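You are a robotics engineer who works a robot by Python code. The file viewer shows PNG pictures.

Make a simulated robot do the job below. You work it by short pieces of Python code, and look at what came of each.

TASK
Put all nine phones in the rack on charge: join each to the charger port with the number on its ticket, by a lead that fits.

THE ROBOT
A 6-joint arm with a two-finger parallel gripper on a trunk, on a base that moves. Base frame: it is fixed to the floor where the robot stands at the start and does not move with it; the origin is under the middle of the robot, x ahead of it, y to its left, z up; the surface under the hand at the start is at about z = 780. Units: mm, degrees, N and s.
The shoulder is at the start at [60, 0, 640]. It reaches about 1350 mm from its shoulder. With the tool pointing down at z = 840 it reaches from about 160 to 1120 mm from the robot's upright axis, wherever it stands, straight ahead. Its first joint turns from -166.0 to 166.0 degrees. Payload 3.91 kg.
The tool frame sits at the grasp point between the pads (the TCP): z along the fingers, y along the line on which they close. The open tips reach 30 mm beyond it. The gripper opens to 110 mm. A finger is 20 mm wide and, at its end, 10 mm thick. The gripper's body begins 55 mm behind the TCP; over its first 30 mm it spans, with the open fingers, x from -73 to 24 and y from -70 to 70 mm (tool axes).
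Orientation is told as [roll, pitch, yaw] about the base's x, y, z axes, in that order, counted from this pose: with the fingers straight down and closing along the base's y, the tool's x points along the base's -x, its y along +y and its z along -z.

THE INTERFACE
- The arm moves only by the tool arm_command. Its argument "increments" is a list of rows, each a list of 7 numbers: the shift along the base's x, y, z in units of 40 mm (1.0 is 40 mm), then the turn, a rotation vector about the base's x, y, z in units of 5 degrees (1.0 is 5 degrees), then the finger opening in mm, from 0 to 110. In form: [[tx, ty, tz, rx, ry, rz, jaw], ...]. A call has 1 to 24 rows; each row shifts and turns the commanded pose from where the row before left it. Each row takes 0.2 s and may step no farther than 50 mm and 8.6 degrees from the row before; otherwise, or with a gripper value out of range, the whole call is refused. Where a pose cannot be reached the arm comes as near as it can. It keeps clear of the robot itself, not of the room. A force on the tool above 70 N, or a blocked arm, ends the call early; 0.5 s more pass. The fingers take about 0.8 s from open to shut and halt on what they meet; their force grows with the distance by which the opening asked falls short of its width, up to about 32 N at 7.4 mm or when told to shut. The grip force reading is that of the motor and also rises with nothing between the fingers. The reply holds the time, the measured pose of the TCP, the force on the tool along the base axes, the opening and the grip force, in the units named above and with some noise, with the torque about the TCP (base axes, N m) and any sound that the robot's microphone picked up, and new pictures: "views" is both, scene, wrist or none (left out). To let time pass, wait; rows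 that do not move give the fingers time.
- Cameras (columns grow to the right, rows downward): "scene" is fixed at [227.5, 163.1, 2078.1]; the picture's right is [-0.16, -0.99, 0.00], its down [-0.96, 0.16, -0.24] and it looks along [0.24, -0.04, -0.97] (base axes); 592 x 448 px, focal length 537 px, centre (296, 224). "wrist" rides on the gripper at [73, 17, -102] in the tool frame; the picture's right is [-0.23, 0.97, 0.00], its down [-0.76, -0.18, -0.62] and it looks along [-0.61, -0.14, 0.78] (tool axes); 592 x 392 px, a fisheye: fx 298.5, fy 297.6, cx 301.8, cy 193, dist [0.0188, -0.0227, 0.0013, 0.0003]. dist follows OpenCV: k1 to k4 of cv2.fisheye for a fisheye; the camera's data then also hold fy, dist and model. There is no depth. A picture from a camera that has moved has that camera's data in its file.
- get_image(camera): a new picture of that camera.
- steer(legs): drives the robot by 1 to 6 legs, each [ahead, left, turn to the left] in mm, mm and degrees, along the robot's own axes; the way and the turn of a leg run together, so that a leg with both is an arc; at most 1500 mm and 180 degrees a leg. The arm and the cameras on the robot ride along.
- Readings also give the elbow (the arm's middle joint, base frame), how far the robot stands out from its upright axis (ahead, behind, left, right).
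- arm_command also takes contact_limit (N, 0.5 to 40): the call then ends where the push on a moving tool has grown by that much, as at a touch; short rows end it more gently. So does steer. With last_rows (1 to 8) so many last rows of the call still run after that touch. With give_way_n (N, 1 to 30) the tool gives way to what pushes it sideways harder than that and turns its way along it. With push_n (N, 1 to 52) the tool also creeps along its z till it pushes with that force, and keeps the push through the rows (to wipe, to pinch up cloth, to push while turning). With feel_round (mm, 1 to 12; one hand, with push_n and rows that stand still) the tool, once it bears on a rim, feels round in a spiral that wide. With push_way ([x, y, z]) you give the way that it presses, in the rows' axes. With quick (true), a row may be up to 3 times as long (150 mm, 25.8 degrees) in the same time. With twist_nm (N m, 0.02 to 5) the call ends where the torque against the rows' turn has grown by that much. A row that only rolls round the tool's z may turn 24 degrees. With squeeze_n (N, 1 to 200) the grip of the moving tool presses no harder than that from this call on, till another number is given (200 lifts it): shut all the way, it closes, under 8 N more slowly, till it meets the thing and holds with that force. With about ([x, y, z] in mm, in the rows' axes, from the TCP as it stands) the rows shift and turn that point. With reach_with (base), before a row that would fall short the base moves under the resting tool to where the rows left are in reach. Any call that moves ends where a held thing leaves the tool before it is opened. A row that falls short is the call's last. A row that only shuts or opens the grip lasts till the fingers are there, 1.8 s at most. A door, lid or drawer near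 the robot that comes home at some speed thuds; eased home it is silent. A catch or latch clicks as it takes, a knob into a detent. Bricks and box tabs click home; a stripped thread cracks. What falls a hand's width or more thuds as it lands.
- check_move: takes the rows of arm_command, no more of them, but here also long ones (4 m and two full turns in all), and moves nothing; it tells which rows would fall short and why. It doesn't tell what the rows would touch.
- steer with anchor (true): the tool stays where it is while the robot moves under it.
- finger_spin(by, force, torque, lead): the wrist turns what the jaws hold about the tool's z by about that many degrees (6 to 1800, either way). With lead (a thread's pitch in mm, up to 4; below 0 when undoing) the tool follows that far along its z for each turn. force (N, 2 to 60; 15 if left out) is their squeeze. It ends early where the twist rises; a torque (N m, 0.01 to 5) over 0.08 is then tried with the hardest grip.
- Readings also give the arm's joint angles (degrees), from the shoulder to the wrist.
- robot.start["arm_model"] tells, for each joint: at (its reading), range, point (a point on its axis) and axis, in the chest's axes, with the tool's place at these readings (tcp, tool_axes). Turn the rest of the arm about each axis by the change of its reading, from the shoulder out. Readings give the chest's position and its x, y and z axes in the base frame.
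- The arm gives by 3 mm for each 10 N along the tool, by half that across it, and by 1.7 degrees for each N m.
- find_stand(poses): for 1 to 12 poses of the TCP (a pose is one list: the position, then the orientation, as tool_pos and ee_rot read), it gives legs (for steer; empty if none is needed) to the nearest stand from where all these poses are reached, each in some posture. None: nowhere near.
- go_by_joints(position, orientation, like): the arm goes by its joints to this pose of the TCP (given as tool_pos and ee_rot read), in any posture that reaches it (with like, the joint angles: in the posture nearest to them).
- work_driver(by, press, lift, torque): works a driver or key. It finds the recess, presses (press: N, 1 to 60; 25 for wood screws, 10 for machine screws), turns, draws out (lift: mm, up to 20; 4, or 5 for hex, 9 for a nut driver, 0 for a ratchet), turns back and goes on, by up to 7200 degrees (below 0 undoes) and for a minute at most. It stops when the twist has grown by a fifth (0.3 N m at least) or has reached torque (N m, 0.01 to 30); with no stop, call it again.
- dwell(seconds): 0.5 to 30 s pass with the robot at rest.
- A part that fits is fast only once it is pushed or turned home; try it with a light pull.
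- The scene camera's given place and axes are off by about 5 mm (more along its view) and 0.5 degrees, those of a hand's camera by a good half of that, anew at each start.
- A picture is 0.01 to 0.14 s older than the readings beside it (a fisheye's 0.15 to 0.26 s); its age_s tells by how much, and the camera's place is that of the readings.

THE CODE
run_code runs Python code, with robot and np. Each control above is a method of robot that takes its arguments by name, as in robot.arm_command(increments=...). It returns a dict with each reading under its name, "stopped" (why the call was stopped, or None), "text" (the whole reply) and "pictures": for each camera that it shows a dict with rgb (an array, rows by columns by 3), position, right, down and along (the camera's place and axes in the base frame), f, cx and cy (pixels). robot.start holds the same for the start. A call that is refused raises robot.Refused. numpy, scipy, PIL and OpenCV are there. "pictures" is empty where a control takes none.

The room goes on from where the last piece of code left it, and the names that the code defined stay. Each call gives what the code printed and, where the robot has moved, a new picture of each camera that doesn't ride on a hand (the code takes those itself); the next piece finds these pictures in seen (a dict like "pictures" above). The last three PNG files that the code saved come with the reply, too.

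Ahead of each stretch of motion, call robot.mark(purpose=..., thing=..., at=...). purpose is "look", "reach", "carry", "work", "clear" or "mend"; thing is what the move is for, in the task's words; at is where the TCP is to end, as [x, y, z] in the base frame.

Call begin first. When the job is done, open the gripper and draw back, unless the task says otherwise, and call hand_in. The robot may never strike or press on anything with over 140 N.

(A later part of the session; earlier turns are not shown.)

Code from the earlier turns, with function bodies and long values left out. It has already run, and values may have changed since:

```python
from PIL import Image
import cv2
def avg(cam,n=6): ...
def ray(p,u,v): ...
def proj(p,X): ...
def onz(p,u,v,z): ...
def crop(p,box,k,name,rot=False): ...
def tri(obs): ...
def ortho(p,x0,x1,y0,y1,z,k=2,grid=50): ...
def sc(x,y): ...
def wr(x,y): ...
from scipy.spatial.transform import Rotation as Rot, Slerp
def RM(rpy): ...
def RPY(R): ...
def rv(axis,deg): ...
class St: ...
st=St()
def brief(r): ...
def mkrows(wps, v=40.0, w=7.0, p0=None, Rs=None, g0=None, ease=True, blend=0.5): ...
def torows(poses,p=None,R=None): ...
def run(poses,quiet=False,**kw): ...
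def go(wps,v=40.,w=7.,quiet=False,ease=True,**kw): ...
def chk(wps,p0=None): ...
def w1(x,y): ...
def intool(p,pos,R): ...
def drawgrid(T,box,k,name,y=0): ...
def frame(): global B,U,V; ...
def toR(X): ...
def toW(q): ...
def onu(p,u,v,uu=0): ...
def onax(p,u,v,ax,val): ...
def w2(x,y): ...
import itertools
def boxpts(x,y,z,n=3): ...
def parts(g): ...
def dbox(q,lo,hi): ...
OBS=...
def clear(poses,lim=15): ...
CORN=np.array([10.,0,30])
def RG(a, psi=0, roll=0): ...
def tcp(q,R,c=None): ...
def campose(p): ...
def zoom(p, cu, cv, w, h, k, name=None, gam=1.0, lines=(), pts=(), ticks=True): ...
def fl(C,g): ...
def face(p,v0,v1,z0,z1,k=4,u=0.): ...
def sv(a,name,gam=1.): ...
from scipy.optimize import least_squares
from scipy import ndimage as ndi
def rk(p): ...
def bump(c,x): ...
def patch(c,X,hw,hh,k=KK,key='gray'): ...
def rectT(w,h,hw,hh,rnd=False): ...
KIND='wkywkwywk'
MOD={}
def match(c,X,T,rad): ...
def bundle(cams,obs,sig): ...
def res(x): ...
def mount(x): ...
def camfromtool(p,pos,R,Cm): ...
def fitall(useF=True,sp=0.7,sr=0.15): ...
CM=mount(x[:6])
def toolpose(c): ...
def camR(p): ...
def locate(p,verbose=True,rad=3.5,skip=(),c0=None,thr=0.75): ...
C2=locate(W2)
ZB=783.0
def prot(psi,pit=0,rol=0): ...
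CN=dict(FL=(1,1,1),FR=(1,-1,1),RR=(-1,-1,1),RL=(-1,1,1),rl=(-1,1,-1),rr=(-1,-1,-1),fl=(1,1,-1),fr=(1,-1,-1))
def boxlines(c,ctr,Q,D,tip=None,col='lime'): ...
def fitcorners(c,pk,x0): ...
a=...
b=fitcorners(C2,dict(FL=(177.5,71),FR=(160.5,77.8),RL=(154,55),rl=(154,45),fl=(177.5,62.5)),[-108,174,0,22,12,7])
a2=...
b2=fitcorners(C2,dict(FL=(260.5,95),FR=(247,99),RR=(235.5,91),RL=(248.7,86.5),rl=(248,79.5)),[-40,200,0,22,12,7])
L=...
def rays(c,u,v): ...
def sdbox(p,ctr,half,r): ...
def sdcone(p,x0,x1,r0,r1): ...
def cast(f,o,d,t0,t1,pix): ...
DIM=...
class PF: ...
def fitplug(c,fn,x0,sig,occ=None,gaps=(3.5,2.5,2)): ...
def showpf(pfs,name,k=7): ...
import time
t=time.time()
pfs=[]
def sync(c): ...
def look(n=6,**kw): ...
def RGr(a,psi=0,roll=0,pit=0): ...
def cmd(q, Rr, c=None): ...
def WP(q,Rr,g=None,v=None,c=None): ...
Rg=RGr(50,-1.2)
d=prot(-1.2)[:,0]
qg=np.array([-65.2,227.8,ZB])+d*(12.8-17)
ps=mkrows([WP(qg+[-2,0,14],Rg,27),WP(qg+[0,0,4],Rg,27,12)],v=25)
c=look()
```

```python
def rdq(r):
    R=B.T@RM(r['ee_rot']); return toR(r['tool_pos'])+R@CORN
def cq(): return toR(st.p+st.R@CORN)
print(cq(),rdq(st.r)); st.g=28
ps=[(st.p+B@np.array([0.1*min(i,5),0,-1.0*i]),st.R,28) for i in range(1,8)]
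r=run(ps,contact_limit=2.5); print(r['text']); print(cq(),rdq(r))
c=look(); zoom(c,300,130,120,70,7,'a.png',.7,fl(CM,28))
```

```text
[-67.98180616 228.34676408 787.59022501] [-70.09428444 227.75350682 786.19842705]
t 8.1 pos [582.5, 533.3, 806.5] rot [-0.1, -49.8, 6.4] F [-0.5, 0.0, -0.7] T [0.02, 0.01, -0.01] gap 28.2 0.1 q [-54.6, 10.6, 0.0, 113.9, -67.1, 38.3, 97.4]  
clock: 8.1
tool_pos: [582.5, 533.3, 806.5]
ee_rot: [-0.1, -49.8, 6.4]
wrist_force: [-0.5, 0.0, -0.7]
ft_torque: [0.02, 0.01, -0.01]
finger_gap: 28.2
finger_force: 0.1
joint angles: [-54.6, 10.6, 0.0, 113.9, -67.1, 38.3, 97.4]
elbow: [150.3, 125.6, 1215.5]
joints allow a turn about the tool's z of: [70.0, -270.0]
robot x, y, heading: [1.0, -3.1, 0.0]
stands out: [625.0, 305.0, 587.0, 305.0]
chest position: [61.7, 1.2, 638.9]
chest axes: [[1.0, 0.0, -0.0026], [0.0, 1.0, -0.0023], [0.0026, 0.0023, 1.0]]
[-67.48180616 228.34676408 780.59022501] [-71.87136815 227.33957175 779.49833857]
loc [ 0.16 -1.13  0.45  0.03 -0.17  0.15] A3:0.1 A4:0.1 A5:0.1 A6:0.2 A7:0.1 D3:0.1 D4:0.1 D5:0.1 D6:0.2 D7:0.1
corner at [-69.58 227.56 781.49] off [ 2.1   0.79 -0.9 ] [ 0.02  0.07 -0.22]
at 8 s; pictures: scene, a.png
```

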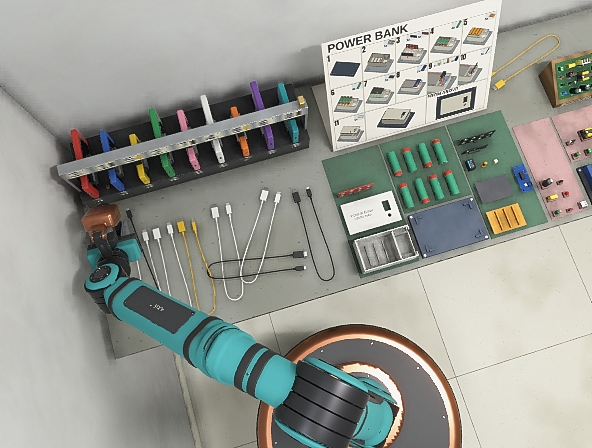

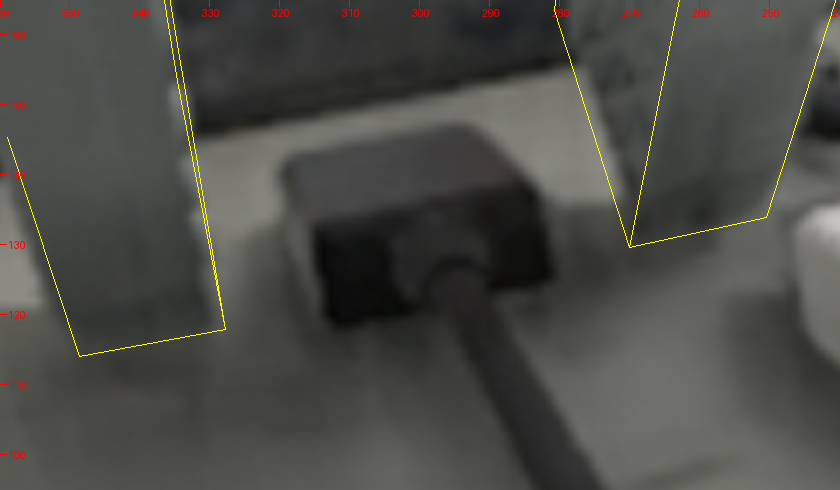

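```python
C3=c
def fitmulti(cs,fn,x0,sig,occs=None,gaps=(3.5,2)):
    x0=np.array(x0,float); sig=np.array(sig,float); pfs=[PF(c,*fn(x0),occ=None if occs is None else occs[i],pad=8) for i,c in enumerate(cs)]; x=x0.copy()
    for gap in gaps:
        for pf in pfs: pf.prep(*fn(x),gap)
        s=least_squares(lambda y:np.concatenate([pf.res(*fn(y-1000)) for pf in pfs]+[2*(y-1000-x0)/sig]),x+1000,diff_step=5e-5,loss='soft_l1',max_nfev=12,xtol=1e-6); x=s.x-1000
    return x,pfs
allp=[]
for kd,x0,cs in(('A',[-62,227.8,785.5,-1],[C2,C3]),('A',[-109,203,785.5,0],[C2,C3]),('A',[-109,141,785.5,0],[C2,C3]),('w',[-109,169.5,785,0],[C2,C3])):
    D=DIM[kd]
    def fn(x): return np.array(x[:3]),prot(x[3]),dict(D,L=x[4],W=x[5],H=x[6])
    xx,pfs=fitmulti(cs,fn,x0+[D['L'],D['W'],D['H']],[5,3,3,5,2,2,2]); print(kd,xx.round(2),'bottom',(xx[2]-xx[6]/2).round(2)); allp+=pfs[1:]
showpf(allp,'a.png',3)
crop(C3,(0,0,592,280),3,'b.png',True)
```

```text
A [-65.8  227.96 786.68  -1.36  26.7   15.7    6.68] bottom 783.33
A [-109.17  202.65  785.07    0.12   26.54   15.91    7.34] bottom 781.4
A [-109.42  141.41  785.58    0.25   26.33   16.17    6.83] bottom 782.17
w [-107.42  168.79  784.5    -0.34   23.07   11.93    6.61] bottom 781.2
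at 8 s; pictures: a.png, b.png
```

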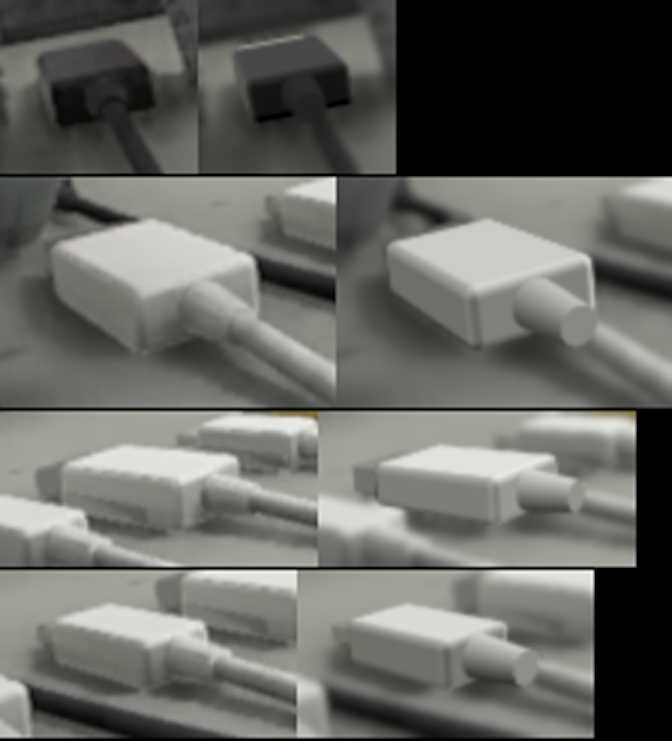

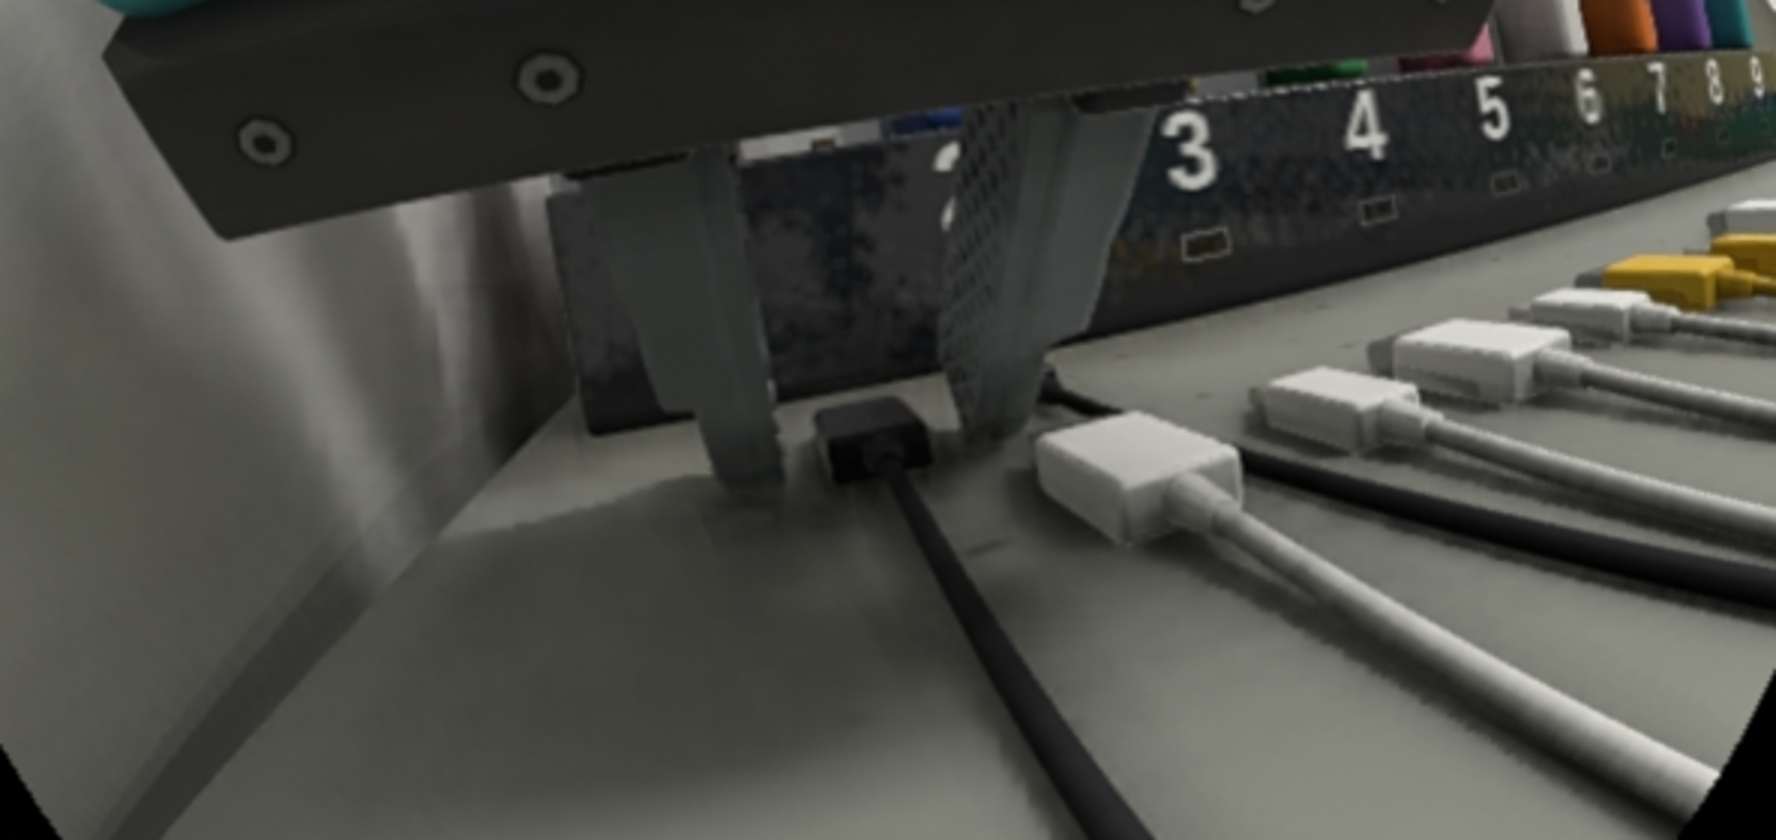

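```python
ps=[(st.p+B@np.array([0.25*min(i,4),0,-0.6*i]),st.R,28) for i in range(1,7)]
r=run(ps,contact_limit=2.5); print(r['text'][:400]); print(cq(),rdq(r))
c=look()
```

```text
t 9.5 pos [582.1, 533.1, 806.6] rot [-0.2, -49.8, 6.4] F [-1.0, 0.0, -0.5] T [-0.01, 0.0, 0.03] gap 28.2 0.0 q [-54.6, 10.5, 0.0, 114.0, -67.1, 38.3, 97.5] STOP stopped in row 4: the force on the tool changed by as much as was asked; the commanded pose now lies on the row's line, as far along as the tool got
clock: 9.5
tool_pos: [582.1, 533.1, 806.6]
ee_rot: [-0.2, -49.8, 6.4]
wrist_force: [-1.0, 0.0, -0.5]
ft_torque: [-0.01, 0.0, 0.03]
finger_gap: 28.2
finger_force: 0.0
joint angles: [-54.6, 10.5, 0.0, 114.0, -67.1, 38.3, 97.5]
elbow: [150.3, 125.6, 1215.5]
joints allow a turn about the tool's z of: [70.0, -270.0]
robot x, y, heading: [1.0, -3.1, 0.0]
stands out: [625.0, 305.0, 587.0, 305.0]
chest po
[-72.29581054 227.14253804 779.59842705] [-72.29581054 227.14253804 779.59842705]
loc [ 0.22 -0.82  0.56  0.04 -0.12  0.07] A3:0.0 A4:0.1 A5:0.2 A7:0.0 D3:0.2 D4:0.2 D5:0.1 D6:0.1 D7:0.1
corner at [-69.99 227.56 781.51] off [-2.3  -0.42 -1.91] [-0.13  0.24 -0.21]
at 9 s; pictures: scene
```

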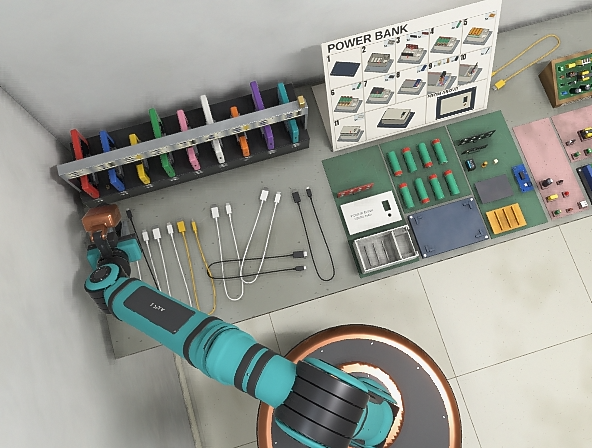

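```python
ZB=781.2; OBS['bench']=((-365,-2000,700),(190,301,ZB))
DIM['A'].update(L=26.2,W=16.,H=7.8,tl=7.5); DIM['w'].update(L=23,W=12,H=6.8,tl=7); DIM['k'].update(L=20,W=11,H=6.5,tl=6)
def hold(n=1,g=None): return [(st.p,st.R,st.g if g is None else g)]*n
def tail(ps,n=2): return ps+[ps[-1]]*n
p,R,_=WP([-66.3,227.6,ZB+.8],Rg)
robot.mark(purpose='reach',thing='USB plug of the left black lead',at=p.tolist())
r=run([(p,R,28),(p,R,0)]+[(p,R,0)]*3)
wps=[WP([-62,230,ZB+12],Rg,0),WP([-42,247.0,ZB+16],RGr(50),0)]
ps=mkrows(wps,v=8); print(clear(ps))
robot.mark(purpose='carry',thing='USB plug of the left black lead, to charger port 1',at=wps[-1][0].tolist())
r=run(tail(ps),contact_limit=5)
c=look(); zoom(c,290,150,160,110,7,'a.png',.55)
```

```text
t 10.7 pos [586.9, 533.5, 808.0] rot [-0.2, -49.7, 6.5] F [0.3, 0.9, -0.1] T [0.01, 0.0, -0.03] gap 14.8 31.9 q [-54.4, 10.7, 0.0, 113.6, -66.9, 38.2, 97.0]  
{'fing/bench': np.float64(2.3), 'body/wall': np.float64(3.7), 'wrist/wall': np.float64(5.4)}
t 12.9 pos [610.0, 557.5, 821.5] rot [0.2, -50.0, 7.3] F [0.0, 0.4, 0.0] T [0.02, -0.01, 0.0] gap 14.8 32.0 q [-53.8, 12.5, 0.0, 109.6, -65.1, 37.8, 93.6]  
loc [ 0.58 -0.73  0.   -0.   -0.08  0.15] A2:0.1 A3:0.2 A4:0.1 A5:0.2 A6:0.1 D2:0.5 D3:0.1 D4:0.0 D5:0.1 D6:0.1
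corner at [-41.32 246.64 796.15] off [-2.98 -0.07 -0.86] [-0.24  0.65  0.01]
at 13 s; pictures: scene, a.png
```

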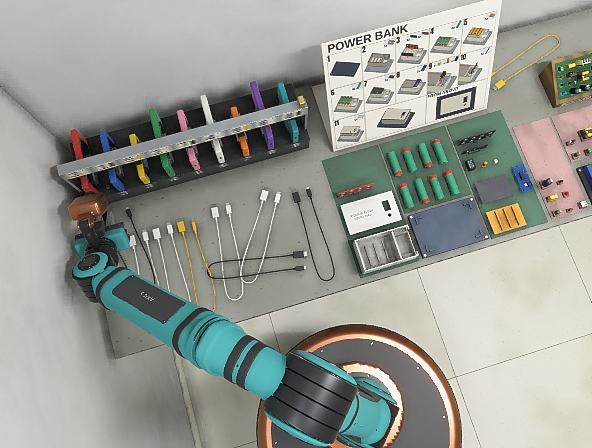

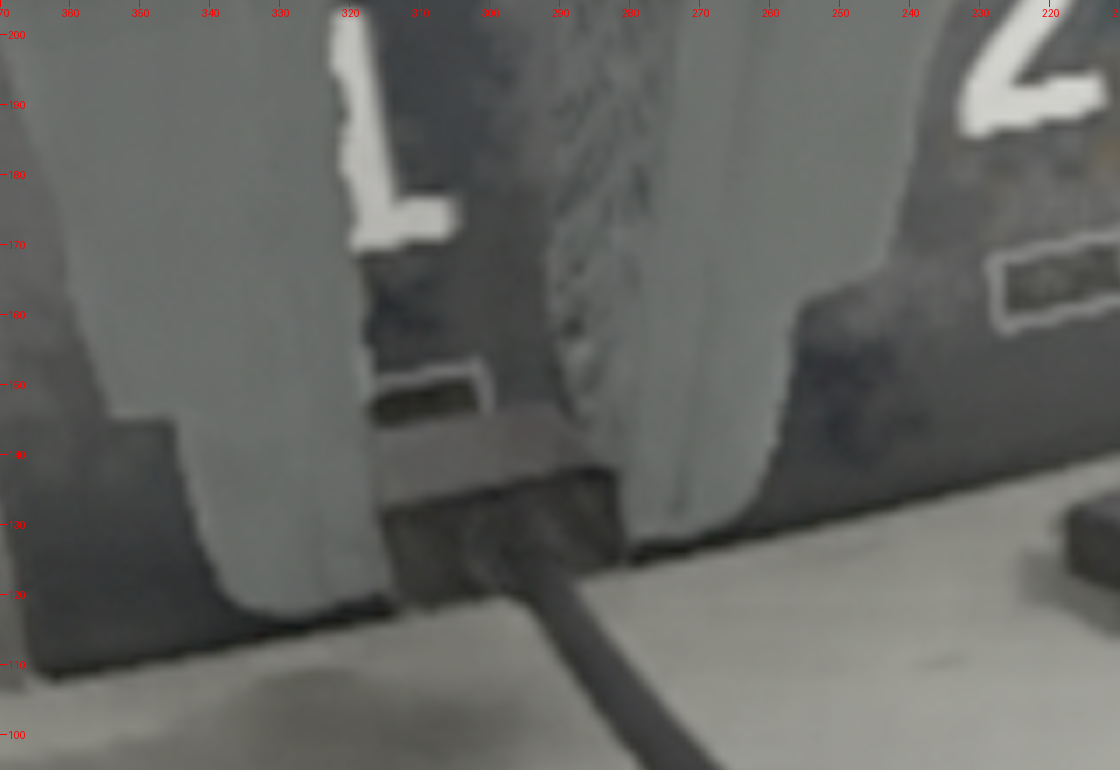

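```python
def handfn(c,kd,a):
    p,R=toolpose(c); Lv=R@RM([0,-a,0]).T   # level frame of the grip: x along plug, y closing line, z thin way
    q=p+R@CORN; D=DIM[kd]
    return (lambda x:(q+Lv@x[:3],Lv@prot(x[4] if len(x)>4 else 0,x[3]),D)),Lv,q
def occs(c,g):
    p,R=toolpose(c); return [(p+R@[0,s*(g/2+.4+5),5],R,np.array([10,5,25.])) for s in(1,-1)]
def portlines(c,k):
    X=MOD[k][0]; w,h=(13.8,6.3) if k[0]=='A' else {'w':(3,9),'k':(2.6,7.6),'y':(4,4)}[KIND[int(k[1])-1]]
    return [(proj(c,X+np.array([[0,a*w/2,b*h/2] for a,b in((1,1),(1,-1),(-1,-1),(-1,1),(1,1))])),'cyan')]
def inhand(c,kd,a,x0,key,g,sig=(1.5,.7,1,3),name='a.png',gam=.6):
    fn,Lv,q=handfn(c,kd,a)
    x,pf=fitplug(c,fn,x0,sig,occ=occs(c,g),gaps=(2.5,2))
    ctr,Q,D=fn(x); tip=ctr+Q@[D['L']/2+D['tl'],0,0]
    print('in hand',x.round(2),'rms',pf.rms.round(1),'tip',tip.round(2),'port',MOD[key][0].round(2),'axis',Q[:,0].round(3),'wide',Q[:,1].round(3))
    uv=proj(c,ctr); L=boxlines(c,ctr,Q,[D['L'],D['W'],D['H']],[D['tl'],D['tw'],D['th']])+portlines(c,key)
    a1=zoom(c,uv[0],uv[1]+3,60,50,9,None,gam); a2=zoom(c,uv[0],uv[1]+3,60,50,9,None,gam,L)
    im=Image.new('RGB',(1080,450)); im.paste(a1,(0,0)); im.paste(a2,(540,0)); im.save(name)
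    return x,pf
xh,pf=inhand(c,'A',50,[4.3,0,3.1,0],'A1',14.8); showpf([pf],'b.png',6)
```

```text
in hand [ 2.32  0.31  4.38 -0.77] rms 4.4 tip [-18.43 246.85 800.43] port [  0.   247.51 800.28] axis [ 1.    -0.004 -0.006] wide [0.004 1.    0.002]
at 13 s; pictures: a.png, b.png
```

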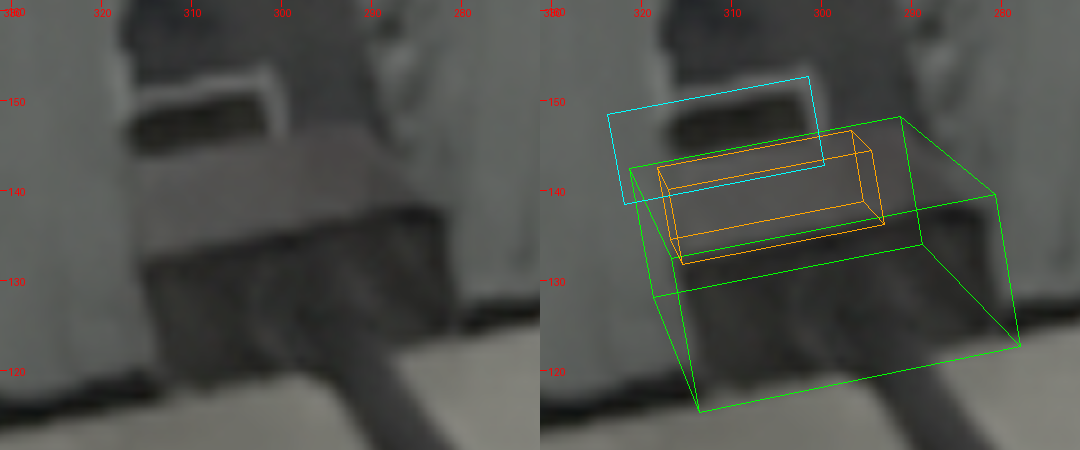

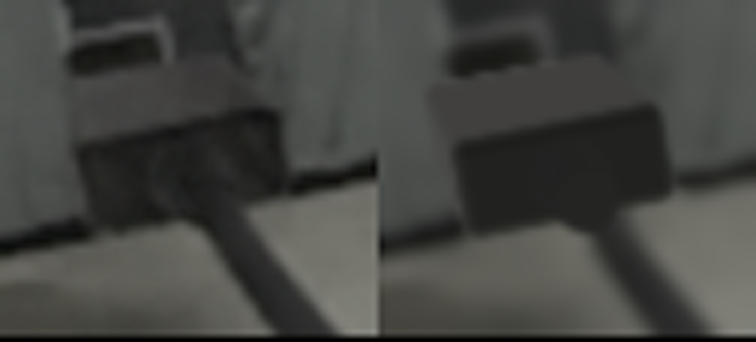

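```python
def tippt(x,kd,a):
    D=DIM[kd]; Lt=RM([0,-a,0]).T; return CORN+Lt@(np.array(x[:3])+prot(0,x[3])@[D['L']/2+D['tl'],0,0])
TIP=tippt([3.2,0.2,4.1,-.5],'A',50); X=MOD['A1'][0]; Rp=RGr(50)
def tipnow(): return (st.tp+st.tR@TIP)
wps=[WP(X+[-5,0,0],Rp,0,5,TIP),WP(X+[8.5,0,0],Rp,0,2,TIP)]
robot.mark(purpose='work',thing='USB plug of the left black lead, into charger port 1',at=wps[-1][0].tolist())
r=go(wps,contact_limit=8); print(r['text'][-300:])
c=look(); print(tipnow()-X); zoom(c,290,150,110,80,7,'a.png',.55)
```

```text
t 15.5 pos [630.2, 559.6, 822.5] rot [0.0, -49.2, 7.9] F [0.7, 1.4, -0.8] T [0.04, -0.02, 0.07] gap 14.8 31.5 q [-52.4, 13.7, 0.0, 107.7, -62.6, 36.6, 89.8] STOP stopped in row 10: the force on the tool changed by as much as was asked; the commanded pose now lies on the row's line, as far along as the tool got
ut: [672.0, 305.0, 612.0, 305.0]
chest position: [62.0, 1.4, 638.9]
chest axes: [[1.0, -0.0003, -0.003], [0.0003, 1.0, -0.0026], [0.003, 0.0026, 1.0]]
stopped in row 10: the force on the tool changed by as much as was asked; the commanded pose now lies on the row's line, as far along as the tool got
loc [ 0.05 -1.43  1.21  0.21 -0.34  0.21] A2:0.2 A3:0.1 A4:0.1 A5:0.2 D2:0.6 D3:0.1 D4:0.1 D5:0.1
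corner at [-22.03 247.57 796.78] off [ 0.67 -0.06 -1.45] [-0.15  0.34 -0.22]
[1.79701232 0.4287959  0.23052217]
at 15 s; pictures: scene, a.png
```

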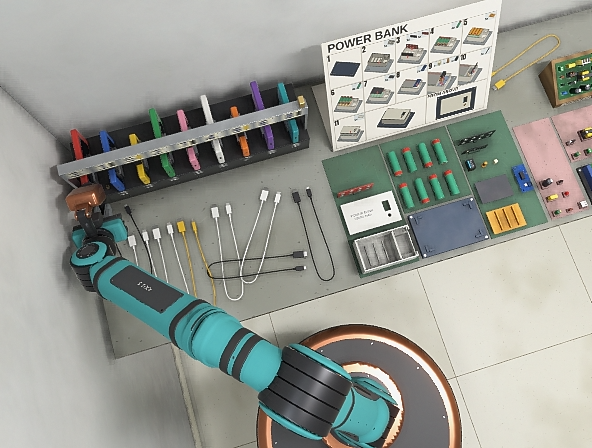

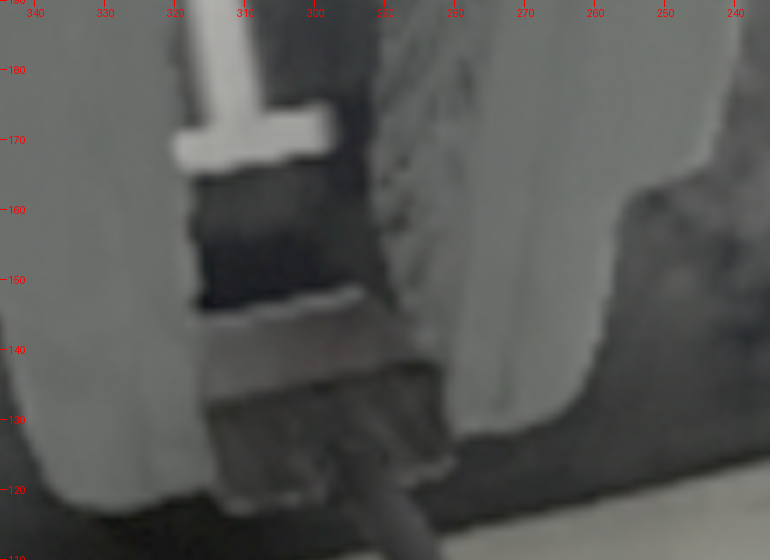

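```python
def feel(n=20,rad=2,way=None,rows=4):
    way=U if way is None else way
    r=robot.arm_command(increments=[[0,0,0,0,0,0,0]]*rows,push_n=n,feel_round=rad,push_way=[float(x) for x in way]); st.r=r
    st.p=np.array(r['tool_pos'],float); st.R=RM(r['ee_rot']); brief(r); extra(r); return r
def extra(r):
    for l in r['text'].split('\n'):
        if not l.startswith(('clock','tool_pos','ee_rot','wrist_force','ft_torque','finger_','joint','elbow','robot x','stands out','chest','stopped in')): print('  >',l)
r=feel(20,2)
c=look(); print(tipnow()-X); zoom(c,290,150,110,80,7,'a.png',.55)
```

```text
t 27.8 pos [634.6, 561.2, 824.7] rot [-1.4, -46.4, 8.6] F [-4.0, 0.5, 3.6] T [0.07, -0.06, 0.05] gap 14.8 31.9 q [-51.9, 14.3, 0.0, 105.8, -56.6, 38.0, 83.6] STOP stopped in row 4: it sank and bears again, or is held from two sides; the commanded pose is now the measured one
  > mean force: [-8.09, -1.0, -0.66]
  > the tool went since the first touch: [5.5, 0.9, 1.8]
  > heard: snap
loc [ 0.09 -1.06  1.1   0.13 -0.14  0.12] A2:0.1 A3:0.1 A4:0.1 D2:0.6 D3:0.1 D4:0.0 D5:0.0
corner at [-17.79 247.36 797.91] off [-0.34  0.58 -1.13] [-0.16  0.21 -0.12]
[6.19739091 0.09387893 0.13981377]
at 28 s; pictures: scene, a.png
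```

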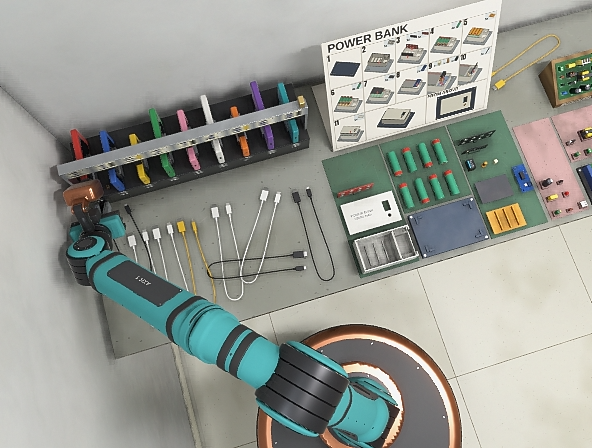

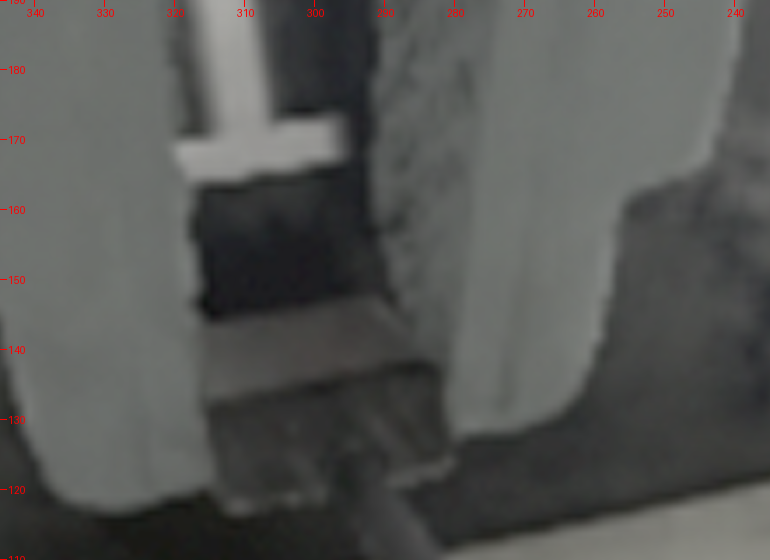

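```python
robot.mark(purpose='work',thing='USB plug in charger port 1: light pull to check',at=(st.p-U*2).tolist())
r=run([(st.p-U*0.8,st.R,0),(st.p-U*1.6,st.R,0)]+[(st.p-U*1.6,st.R,0)]*3,contact_limit=8); extra(r)
c=look(); print(tipnow()-X)
```

```text
t 28.9 pos [634.4, 561.2, 824.4] rot [-1.6, -46.8, 8.7] F [3.5, 1.2, 3.1] T [0.01, -0.18, 0.01] gap 14.8 32.2 q [-52.0, 14.3, 0.0, 105.9, -57.5, 38.1, 84.4]  
  > mean force: [2.29, 0.23, 2.53]
loc [-0.49 -0.83  2.82  0.01 -0.25  0.15] A2:0.2 A3:0.1 A4:0.1 A5:0.1 D2:0.7 D3:0.2 D4:0.1 D5:0.1
corner at [-17.47 247.23 797.63] off [-2.26  0.72 -0.85] [-0.    0.77 -0.01]
[ 6.49360406 -0.07652018  0.09246348]
at 29 s; pictures: scene
```

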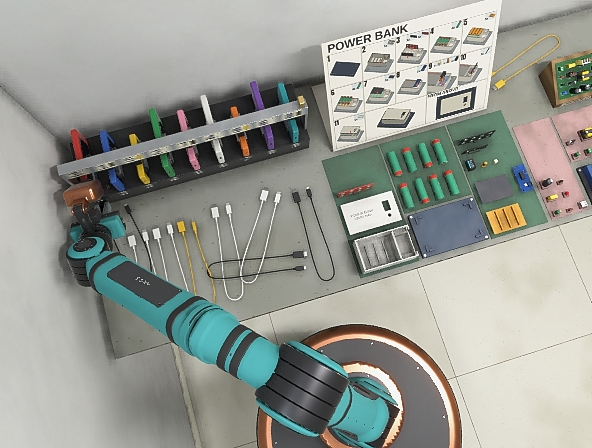

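```python
q0=st.tp+st.tR@CORN
wps=[(st.p+U*0.6,st.R,26),WP(q0+[-14,-2,20],RGr(50),26,14),WP([-52,215,820],RGr(50,3),24,20),WP([-50,194.5,805],RGr(50,4.5),22,14)]
ps=[(st.p+U*0.6,st.R,27)]*2+mkrows(wps[1:],p0=st.p+U*.6,g0=27); print(clear(ps))
robot.mark(purpose='clear',thing='USB plug in charger port 1',at=wps[1][0].tolist()); run(ps[:4],quiet=True) if False else None
robot.mark(purpose='reach',thing='small plug of the left black lead',at=wps[-1][0].tolist())
r=run(tail(ps)); extra(r)
c=look(); crop(c,(0,0,592,280),3,'a.png',True)
def onbench(c,kd,x0,name='b.png',zfree=False,gam=.6):
    D=DIM[kd]; fn=lambda x:(np.array([x[0],x[1],ZB+D['H']/2+x[3]]),prot(x[2]),D)
    x,pf=fitplug(c,fn,list(x0)+[0],[4,4,8,2 if zfree else .05]); ctr,Q,_=fn(x); uv=proj(c,ctr)
    print(kd,'on bench',x.round(2),'rms',pf.rms.round(1))
    a1=zoom(c,uv[0],uv[1],70,50,7,None,gam); a2=zoom(c,uv[0],uv[1],70,50,7,None,gam,boxlines(c,ctr,Q,[D['L'],D['W'],D['H']],[D['tl'],D['tw'],D['th']]))
    im=Image.new('RGB',(980,350)); im.paste(a1,(0,0)); im.paste(a2,(490,0)); im.save(name); return x
xb=onbench(c,'k',[-39.5,194.9,4.5])
```

```text
{'fing/rack': np.float64(5.3), 'body/wall': np.float64(0.6), 'wrist/wall': np.float64(1.9)}
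t 32.4 pos [606.8, 503.8, 830.6] rot [-0.1, -49.4, 11.9] F [0.1, 0.5, 0.0] T [0.01, 0.01, 0.02] gap 22.6 0.1 q [-50.1, 7.6, 0.0, 114.8, -64.0, 31.5, 87.3]  
  > mean force: [-0.09, 0.06, 0.03]
loc [ 0.32 -0.7   0.01  0.09 -0.11  0.01] A2:0.5 A3:0.1 A4:0.1 A5:0.1 F5:0.1 A6:0.2 D1:0.2 D2:0.5 D3:0.1 D4:0.2 D5:0.1 D6:0.1 D7:0.1
corner at [-50.99 195.22 805.02] off [-1.27 -0.   -0.88] [-0.03  0.27  0.26]
k on bench [-34.71 194.03   2.24   0.01] rms 8.2
at 32 s; pictures: scene, a.png, b.png
```

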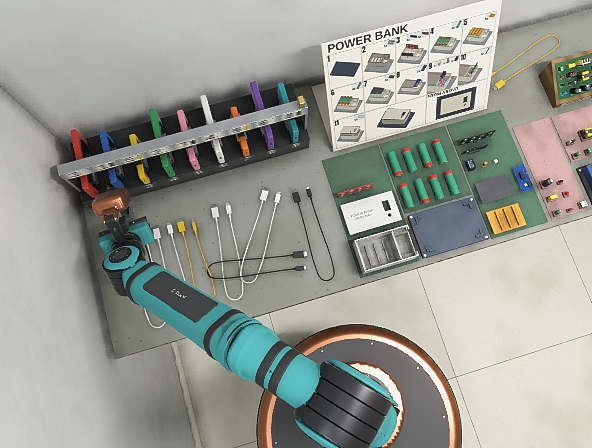

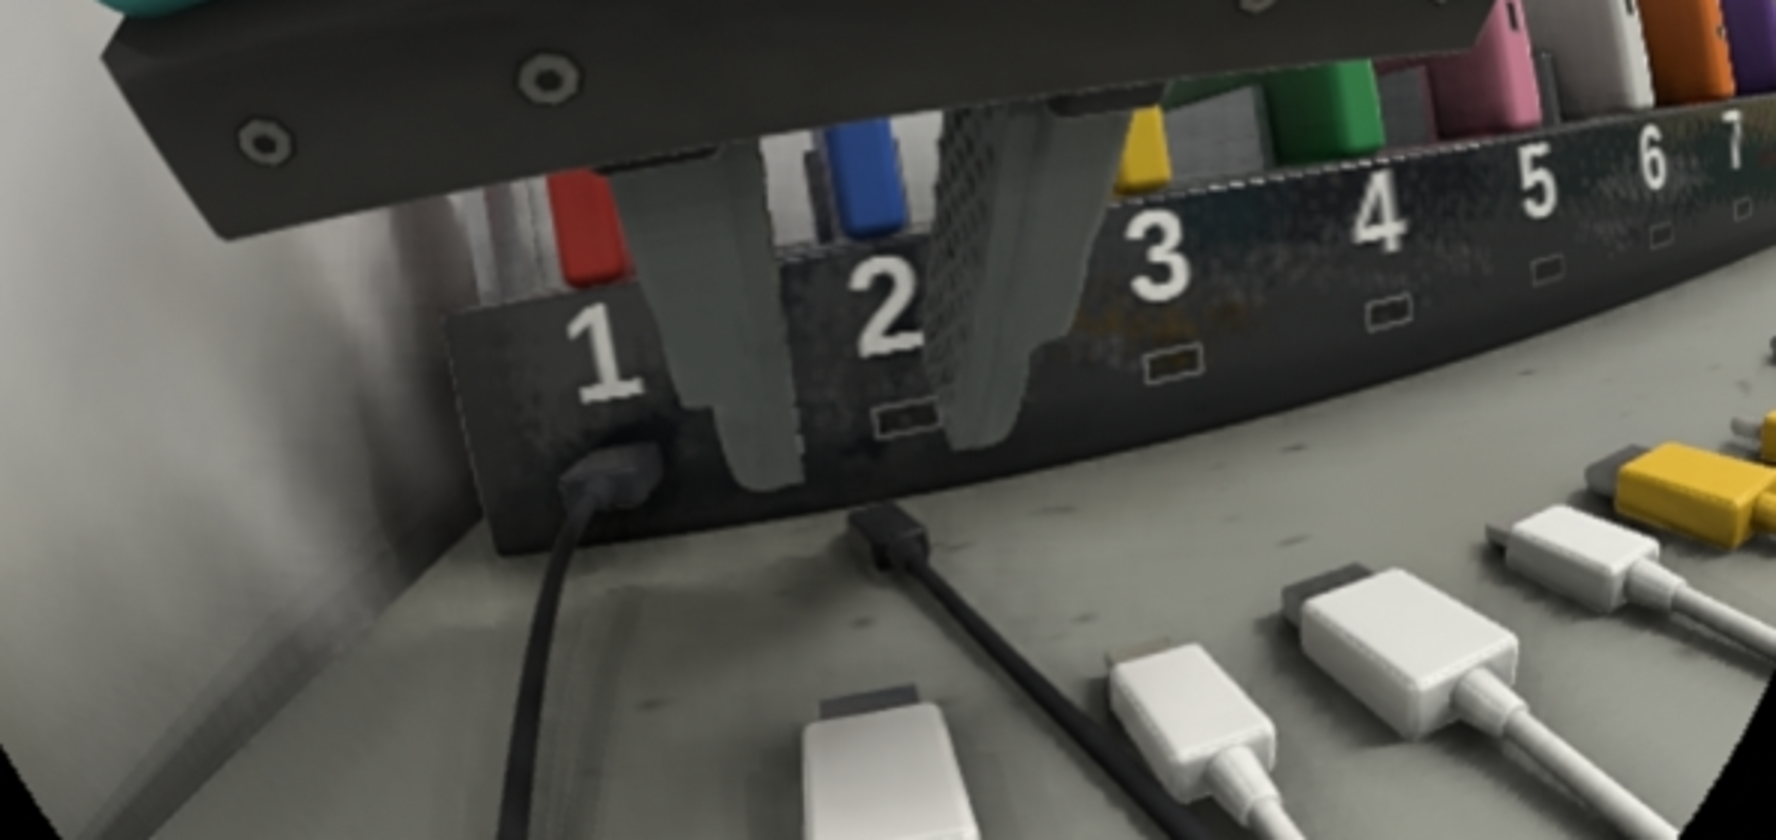

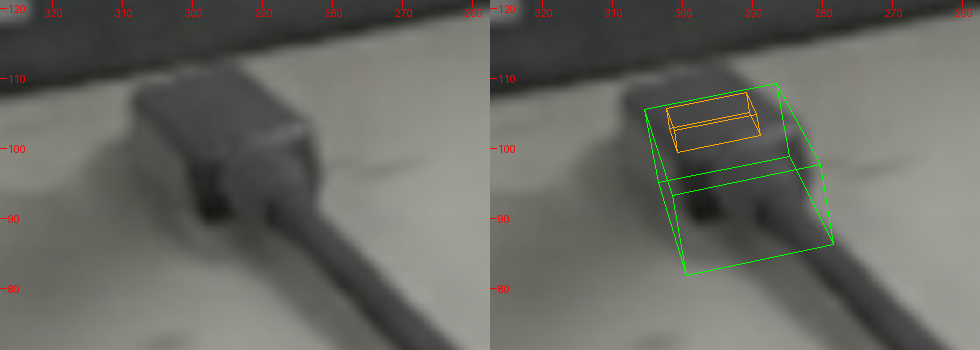

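```python
def px(x,y,k=3,H=280): return (592-(x+.5)/k-.5,H-(y+.5)/k-.5)
def guess(c,uv,z=None): return onax(c,uv[0],uv[1],2,ZB+6.5 if z is None else z)
g=guess(c,(296,105.5)); print(g)
xb=onbench(c,'k',[g[0],g[1],6])
for kd,xy in(('A',(885,765)),('w',(1195,700)),('A',(1410,620)),('w',(1585,535))):
    g=guess(c,px(*xy),ZB+DIM[kd]['H']); print(kd,g.round(1))
# the lead's course
print([guess(c,px(*xy),ZB+2).round() for xy in((950,610),(1050,710),(1170,830))])
S2=avg('scene'); crop(S2,(60,160,260,360),6,'a.png')
```

```text
[-27.83783809 194.75413674 787.7       ]
k on bench [-26.29 195.16  11.95   0.31] rms 5.5
A [-108.2  202.   789. ]
w [-108.7  168.6  788. ]
A [-109.7  140.9  789. ]
w [-107.8  107.4  788. ]
[array([-62., 189., 783.]), array([-96., 182., 783.]), array([-123.,  177.,  783.])]
at 32 s; pictures: b.png, a.png
```

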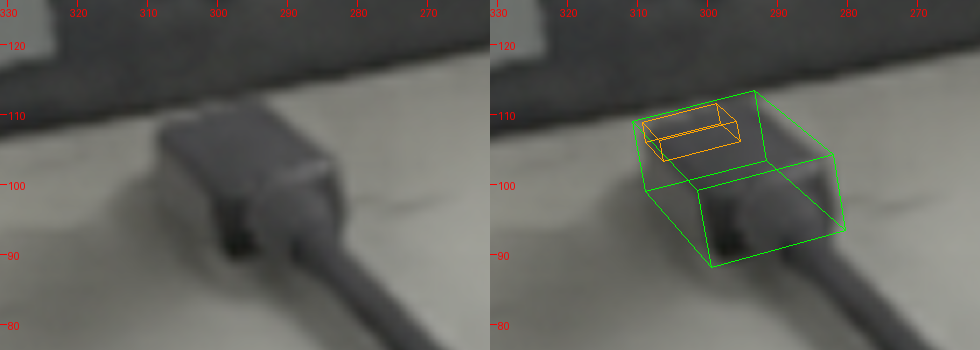

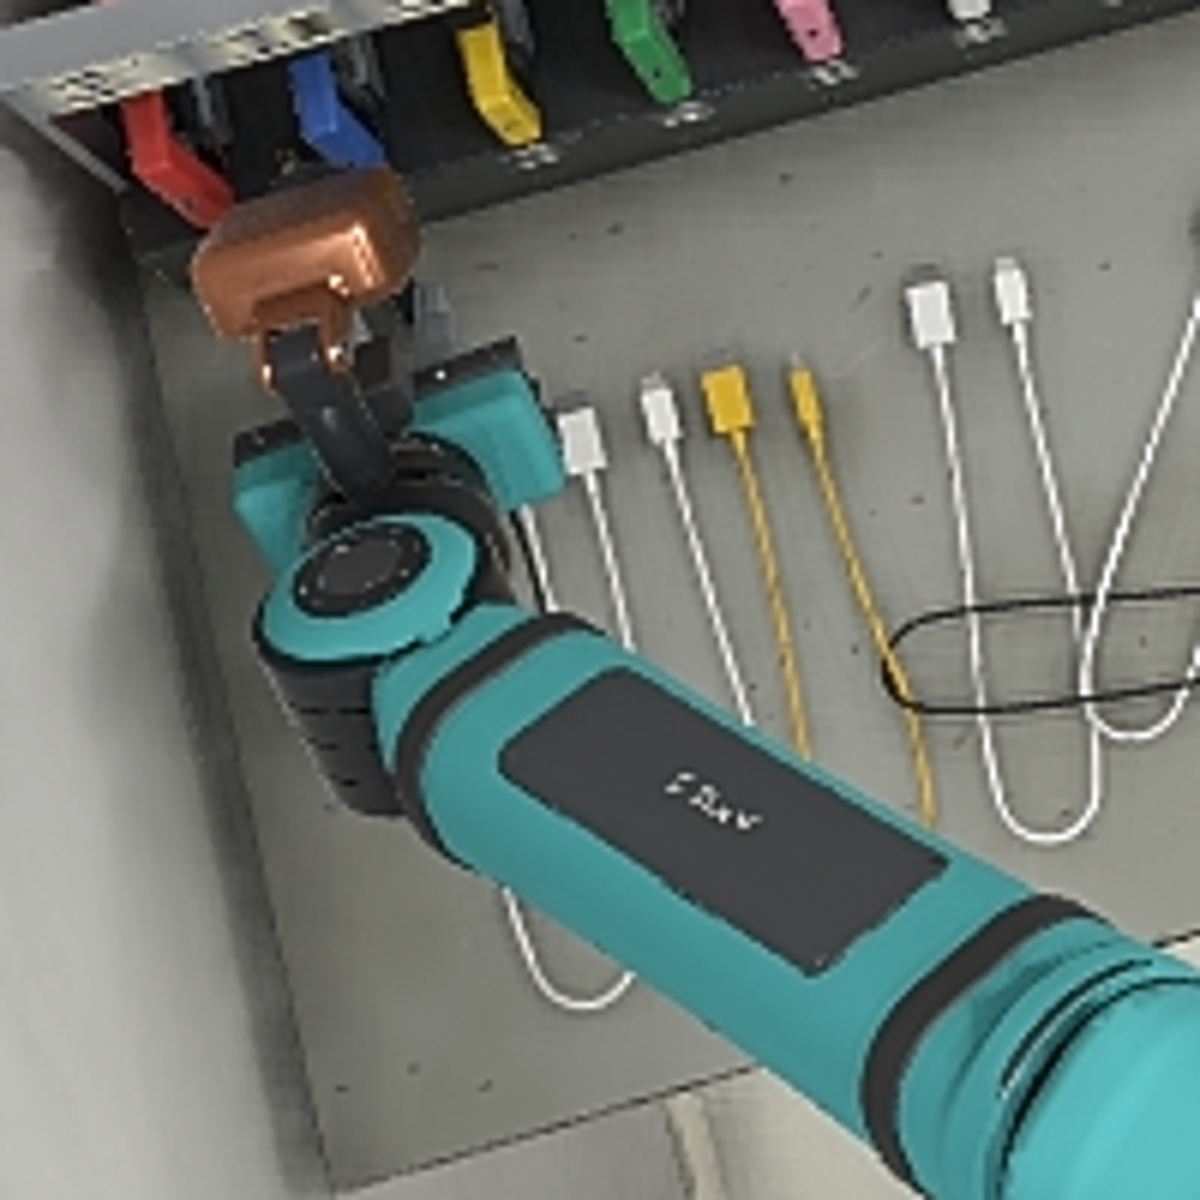

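```python
def grasp(kd,xb,s,g,thing,a=50,pre=(),zc=.5,close=True):
    d=prot(xb[2])[:,0]; Rg=RGr(a,xb[2]); q=np.array([xb[0],xb[1],ZB+zc])+d*(DIM[kd]['L']/2-s)
    ps=mkrows(list(pre)+[WP(q+[0,0,7]-d*1,Rg,g,16),WP(q+[0,0,2.2],Rg,g,6)]); cl=clear(ps,8); cl.pop('fing/bench',0); print(cl)
    robot.mark(purpose='reach',thing=thing,at=cmd(q,Rg)[0].tolist())
    r=run(tail(ps,1),quiet=True); c=look(verbose=False); st.gc=c
    if abs(r['wrist_force'][2])>3 or r['stopped']: brief(r); raise RuntimeError('touch on the way down')
    if not close: return c
    p,R=cmd(q,Rg); r=run([(p,R,g),(p,R,0),(p,R,0)]); st.gq=q
    return r
def carry(wps,thing,v=30,w=7,**kw):
    ps=mkrows(wps,v=v,w=w); cl=clear(ps,14); print(cl)
    bad={k:x for k,x in cl.items() if x<2 and not k.startswith('fing')}
    if bad: raise RuntimeError(str(bad))
    t=robot.check_move(increments=torows(ps[::max(1,len(ps)//12)][:23]+ps[-1:]))['text']
    if 'every row' not in t: raise RuntimeError(t)
    robot.mark(purpose='carry',thing=thing,at=wps[-1][0].tolist())
    r=run(tail(ps),**kw); extra(r); return r
xb=[-26,195.1,11.5]
grasp('k',xb,14,21,'small plug of the left black lead')
TIP=tippt([4,0,2.8,0],'k',50); X=MOD['F2'][0]
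wps=[WP([-38,194,812],RGr(50,8,8),0),WP([-52,192,850],RGr(50,3,45),0),WP(X+[-16,0,0],RGr(50,0,90),0,None,TIP)]
r=carry(wps,'small plug of the left black lead, to the blue phone')
c=look(); crop(c,(0,0,592,300),2,'b.png',True)
xh,pf=inhand(c,'k',50,[4,0,2.8,0],'F2',r['finger_gap'])
S2=avg('scene'); crop(S2,(60,140,260,300),6,'c.png')
```

```text
{}
corner at [-31.49 195.12 781.8 ] off [ 0.3  -0.82  1.23] [-0.05 -0.01  0.18]
t 34.4 pos [629.4, 502.0, 810.2] rot [-0.4, -50.0, 19.5] F [-0.5, 0.9, 0.3] T [-0.02, 0.04, 0.02] gap 9.9 31.7 q [-47.0, 9.0, 0.0, 115.8, -68.9, 22.7, 85.8]  
{'fing/bench': np.float64(11.8)}
Traceback (most recent call last):
  File "code29", line 23, in <module>
    r=carry(wps,'small plug of the left black lead, to the blue phone')
  File "code29", line 16, in carry
    if 'every row' not in t: raise RuntimeError(t)
                             ^^^^^^^^^^^^^^^^^^^^^
RuntimeError: would fall short: row 7, 8, 9, 10, 11, 12, 13, 14 (row 7: joint 6 at its end (1 is at the shoulder); short by 3.0 mm and 4.0 degrees; another posture of the arm reaches the last pose; with reach_with the robot looks for a place from which the rows are in reach)
at 34 s; pictures: scene
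```

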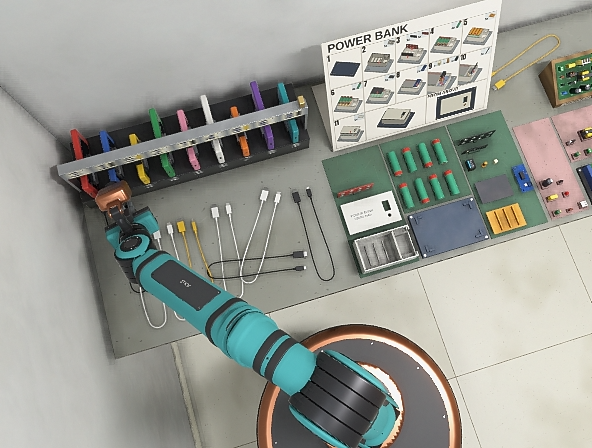

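```python
AM=robot.start['arm_model']; JI=[0,1,3,4,5,6]; AX=np.array(AM['axis']); PT=np.array(AM['point']); Q0=np.array(AM['at']); LIM=np.array(AM['range'])[JI]
TA0=Rot.from_matrix(np.array(AM['tool_axes']).T).as_matrix()
def chest(r=None):
    r=st.r if r is None else r; return np.array(r['chest position'],float),np.array(r['chest axes'],float).T
def fk(q,ch=None,pts=False):
    cp,cR=chest() if ch is None else ch; R=np.eye(3); t=np.zeros(3); P=[]
    for qi,j in zip(q,JI):
        P.append(cp+cR@(R@PT[j]+t)); Q=rv(AX[j],qi-Q0[j]); t=t+R@(PT[j]-Q@PT[j]); R=R@Q
    p=cp+cR@(R@np.array(AM['tcp'])+t); Rr=cR@R@TA0
    return (p,Rr,np.array(P)) if pts else (p,Rr)
def ik(p,R,q0,ch=None):
    def res(q):
        a,b=fk(q,ch); return np.concatenate([a-p,200*Rot.from_matrix(b@R.T).as_rotvec(),(q-q0)*1e-3])
    return least_squares(res,np.array(q0,float),method='lm').x
def qnow(): return np.array(st.r['joint angles'])[JI]
def flip(q): return np.array([q[0],q[1],q[2],q[3]-180*np.sign(q[3]),-q[4],q[5]-180*np.sign(q[5])])
def track(ps,q=None,ch=None):
    q=qnow() if q is None else q; out=[]
    for p,R,g in ps: q=ik(p,R,q,ch); out.append(q)
    return np.array(out)
print(fk(qnow())[0],st.r['tool_pos'],RPY(fk(qnow())[1]))
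ps=mkrows(wps); print(track(ps)[::2].round()); qq=track(ps,flip(qnow())); print(qq[::2].round())
qe=qq[-1]
for lift in ([-45,194,815],[-55,194,850]):
    p,R=cmd(lift,RGr(50,11.5)); qs=ik(p,R,qnow()); path=[(*fk(qs+(qe-qs)*t),10) for t in np.linspace(0,1,11)]
    print(lift,qs.round(),clear(path,25))
    for p,R,_ in path: print((toR(p+R@TIP)).round(),(B.T@R@RM([0,-50,0]).T)[:,0].round(2),end=';')
    print()
```

```text
[627.8087828  501.65163843 811.16047681] [629.4, 502.0, 810.2] [ -0.48307828 -50.10985991  19.58003094]
[[ -47.    8.  116.  -66.   22.   86.]
 [ -45.    5.  117.  -63.   16.   93.]
 [ -43.    4.  119.  -76.    7.  116.]
 [ -41.    2.  121. -170.    5.  219.]
 [ -39.    2.  123. -199.   15.  258.]
 [ -38.    3.  125. -201.   26.  269.]
 [ -37.    5.  127. -199.   37.  276.]
 [ -37.    6.  128. -196.   46.  281.]]
[[-47.   8. 116. 114. -22. -94.]
 [-45.   5. 117. 117. -16. -87.]
 [-43.   4. 119. 104.  -7. -64.]
 [-41.   2. 121.  10.  -5.  39.]
 [-39.   2. 123. -19. -15.  78.]
 [-38.   3. 125. -21. -26.  89.]
 [-37.   5. 127. -19. -37.  96.]
 [-37.   6. 128. -16. -46. 101.]]
[-45, 194, 815] [-48.   7. 115. -62.  24.  79.] {'fing/bench': np.float64(4.8), 'body/bench': np.float64(10.6), 'fing/rack': np.float64(23.1)}
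[-25. 197. 819.] [ 0.98  0.2  -0.  ];[-31. 208. 805.] [ 0.98  0.21 -0.02];[-36. 218. 797.] [ 0.98  0.2  -0.04];[-40. 227. 794.] [ 0.98  0.2  -0.05];[-42. 233. 796.] [ 0.98  0.19 -0.06];[-41. 236. 802.] [ 0.98  0.17 -0.06];[-39. 236. 812.] [ 0.99  0.15 -0.06];[-34. 230. 825.] [ 0.99  0.13 -0.05];[-29. 220. 840.] [ 1.    0.09 -0.03];[-22. 205. 856.] [ 1.    0.05 -0.02];[-16. 185. 873.] [1. 0. 0.];
[-55, 194, 850] [-48.   4. 114. -56.  27.  72.] {'body/bench': np.float64(23.4), 'fing/rack': np.float64(23.1)}
[-35. 197. 854.] [ 0.98  0.2  -0.  ];[-38. 209. 839.] [ 0.98  0.21 -0.01];[-40. 220. 828.] [ 0.98  0.2  -0.02];[-42. 228. 822.] [ 0.98  0.2  -0.03];[-42. 234. 821.] [ 0.98  0.18 -0.03];[-40. 236. 823.] [ 0.99  0.17 -0.03];[-37. 235. 829.] [ 0.99  0.14 -0.03];[-33. 230. 838.] [ 0.99  0.11 -0.03];[-27. 219. 848.] [ 1.    0.08 -0.02];[-22. 205. 860.] [ 1.    0.05 -0.01];[-16. 185. 873.] [1. 0. 0.];
at 34 s; pictures: none, as the robot has not moved
```

```python
def wristpath(qs,qe,tips,c,g,ease=True):
    # wrist joints run evenly from qs to qe while the tool point c follows the given rack points
    out=[]; q=qs.copy(); n=len(tips); e0=(st.p+st.R@c)-(lambda a:a[0]+a[1]@c)(fk(qs)); dR=st.R@fk(qs)[1].T
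    for t,X_ in tips:
        w=qs[3:]+(qe[3:]-qs[3:])*t
        def res(a):
            p,R=fk(np.r_[a,w]); return p+R@c-X_
        q[:3]=least_squares(res,q[:3]).x; q[3:]=w; p,R=fk(q); out.append((p,R,g))
    return out
pe,Re,_=WP(X+[-16,0,0],RGr(50,0,90),0,None,TIP); qs=qnow(); qe=ik(pe,Re,qe)
ps0=mkrows(wps,v=14,w=4); N=len(ps0); ss=np.linspace(0,1,N+1)[1:]; tt=np.clip((ss-.1)/.9,0,1); tt=tt*tt*(3-2*tt)*.5+tt*.5
ps0=mkrows([WP([-38,194,808],st.tR,0),WP([-52,192,845],RGr(50,3,45),0),WP(X+[-16,0,0],RGr(50,0,90),0,None,TIP)],v=7,w=100)
N=len(ps0); ss=np.linspace(0,1,N+1)[1:]; tt=np.clip((ss-.08)/.92,0,1); tt=tt*tt*(3-2*tt)*.4+tt*.6
pa=wristpath(qs,qe,[(t,p+R@TIP) for t,(p,R,g) in zip(tt,ps0)],TIP,0)
print(N,clear(pa,20)); print(np.abs(np.array(torows(pa)))[:,:6].max(0).round(2)); print(track(pa)[:,3:].round().T)
print(robot.check_move(increments=torows(pa))['text'])
```

```text
14 {'fing/bench': np.float64(4.5), 'fing/rack': np.float64(16.0)}
[0.12 0.09 0.16 1.62 0.55 0.28]
[[-69. -66. -63. -59. -55. -50. -45. -40. -35. -31. -26. -22. -19. -16.]
 [ 23.  20.  15.  10.   4.  -2.  -8. -14. -21. -27. -32. -37. -42. -46.]
 [ 86.  87.  88.  89.  90.  91.  93.  94.  96.  97.  98.  99. 101. 101.]]
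every row is in reach
at 34 s; pictures: scene
```

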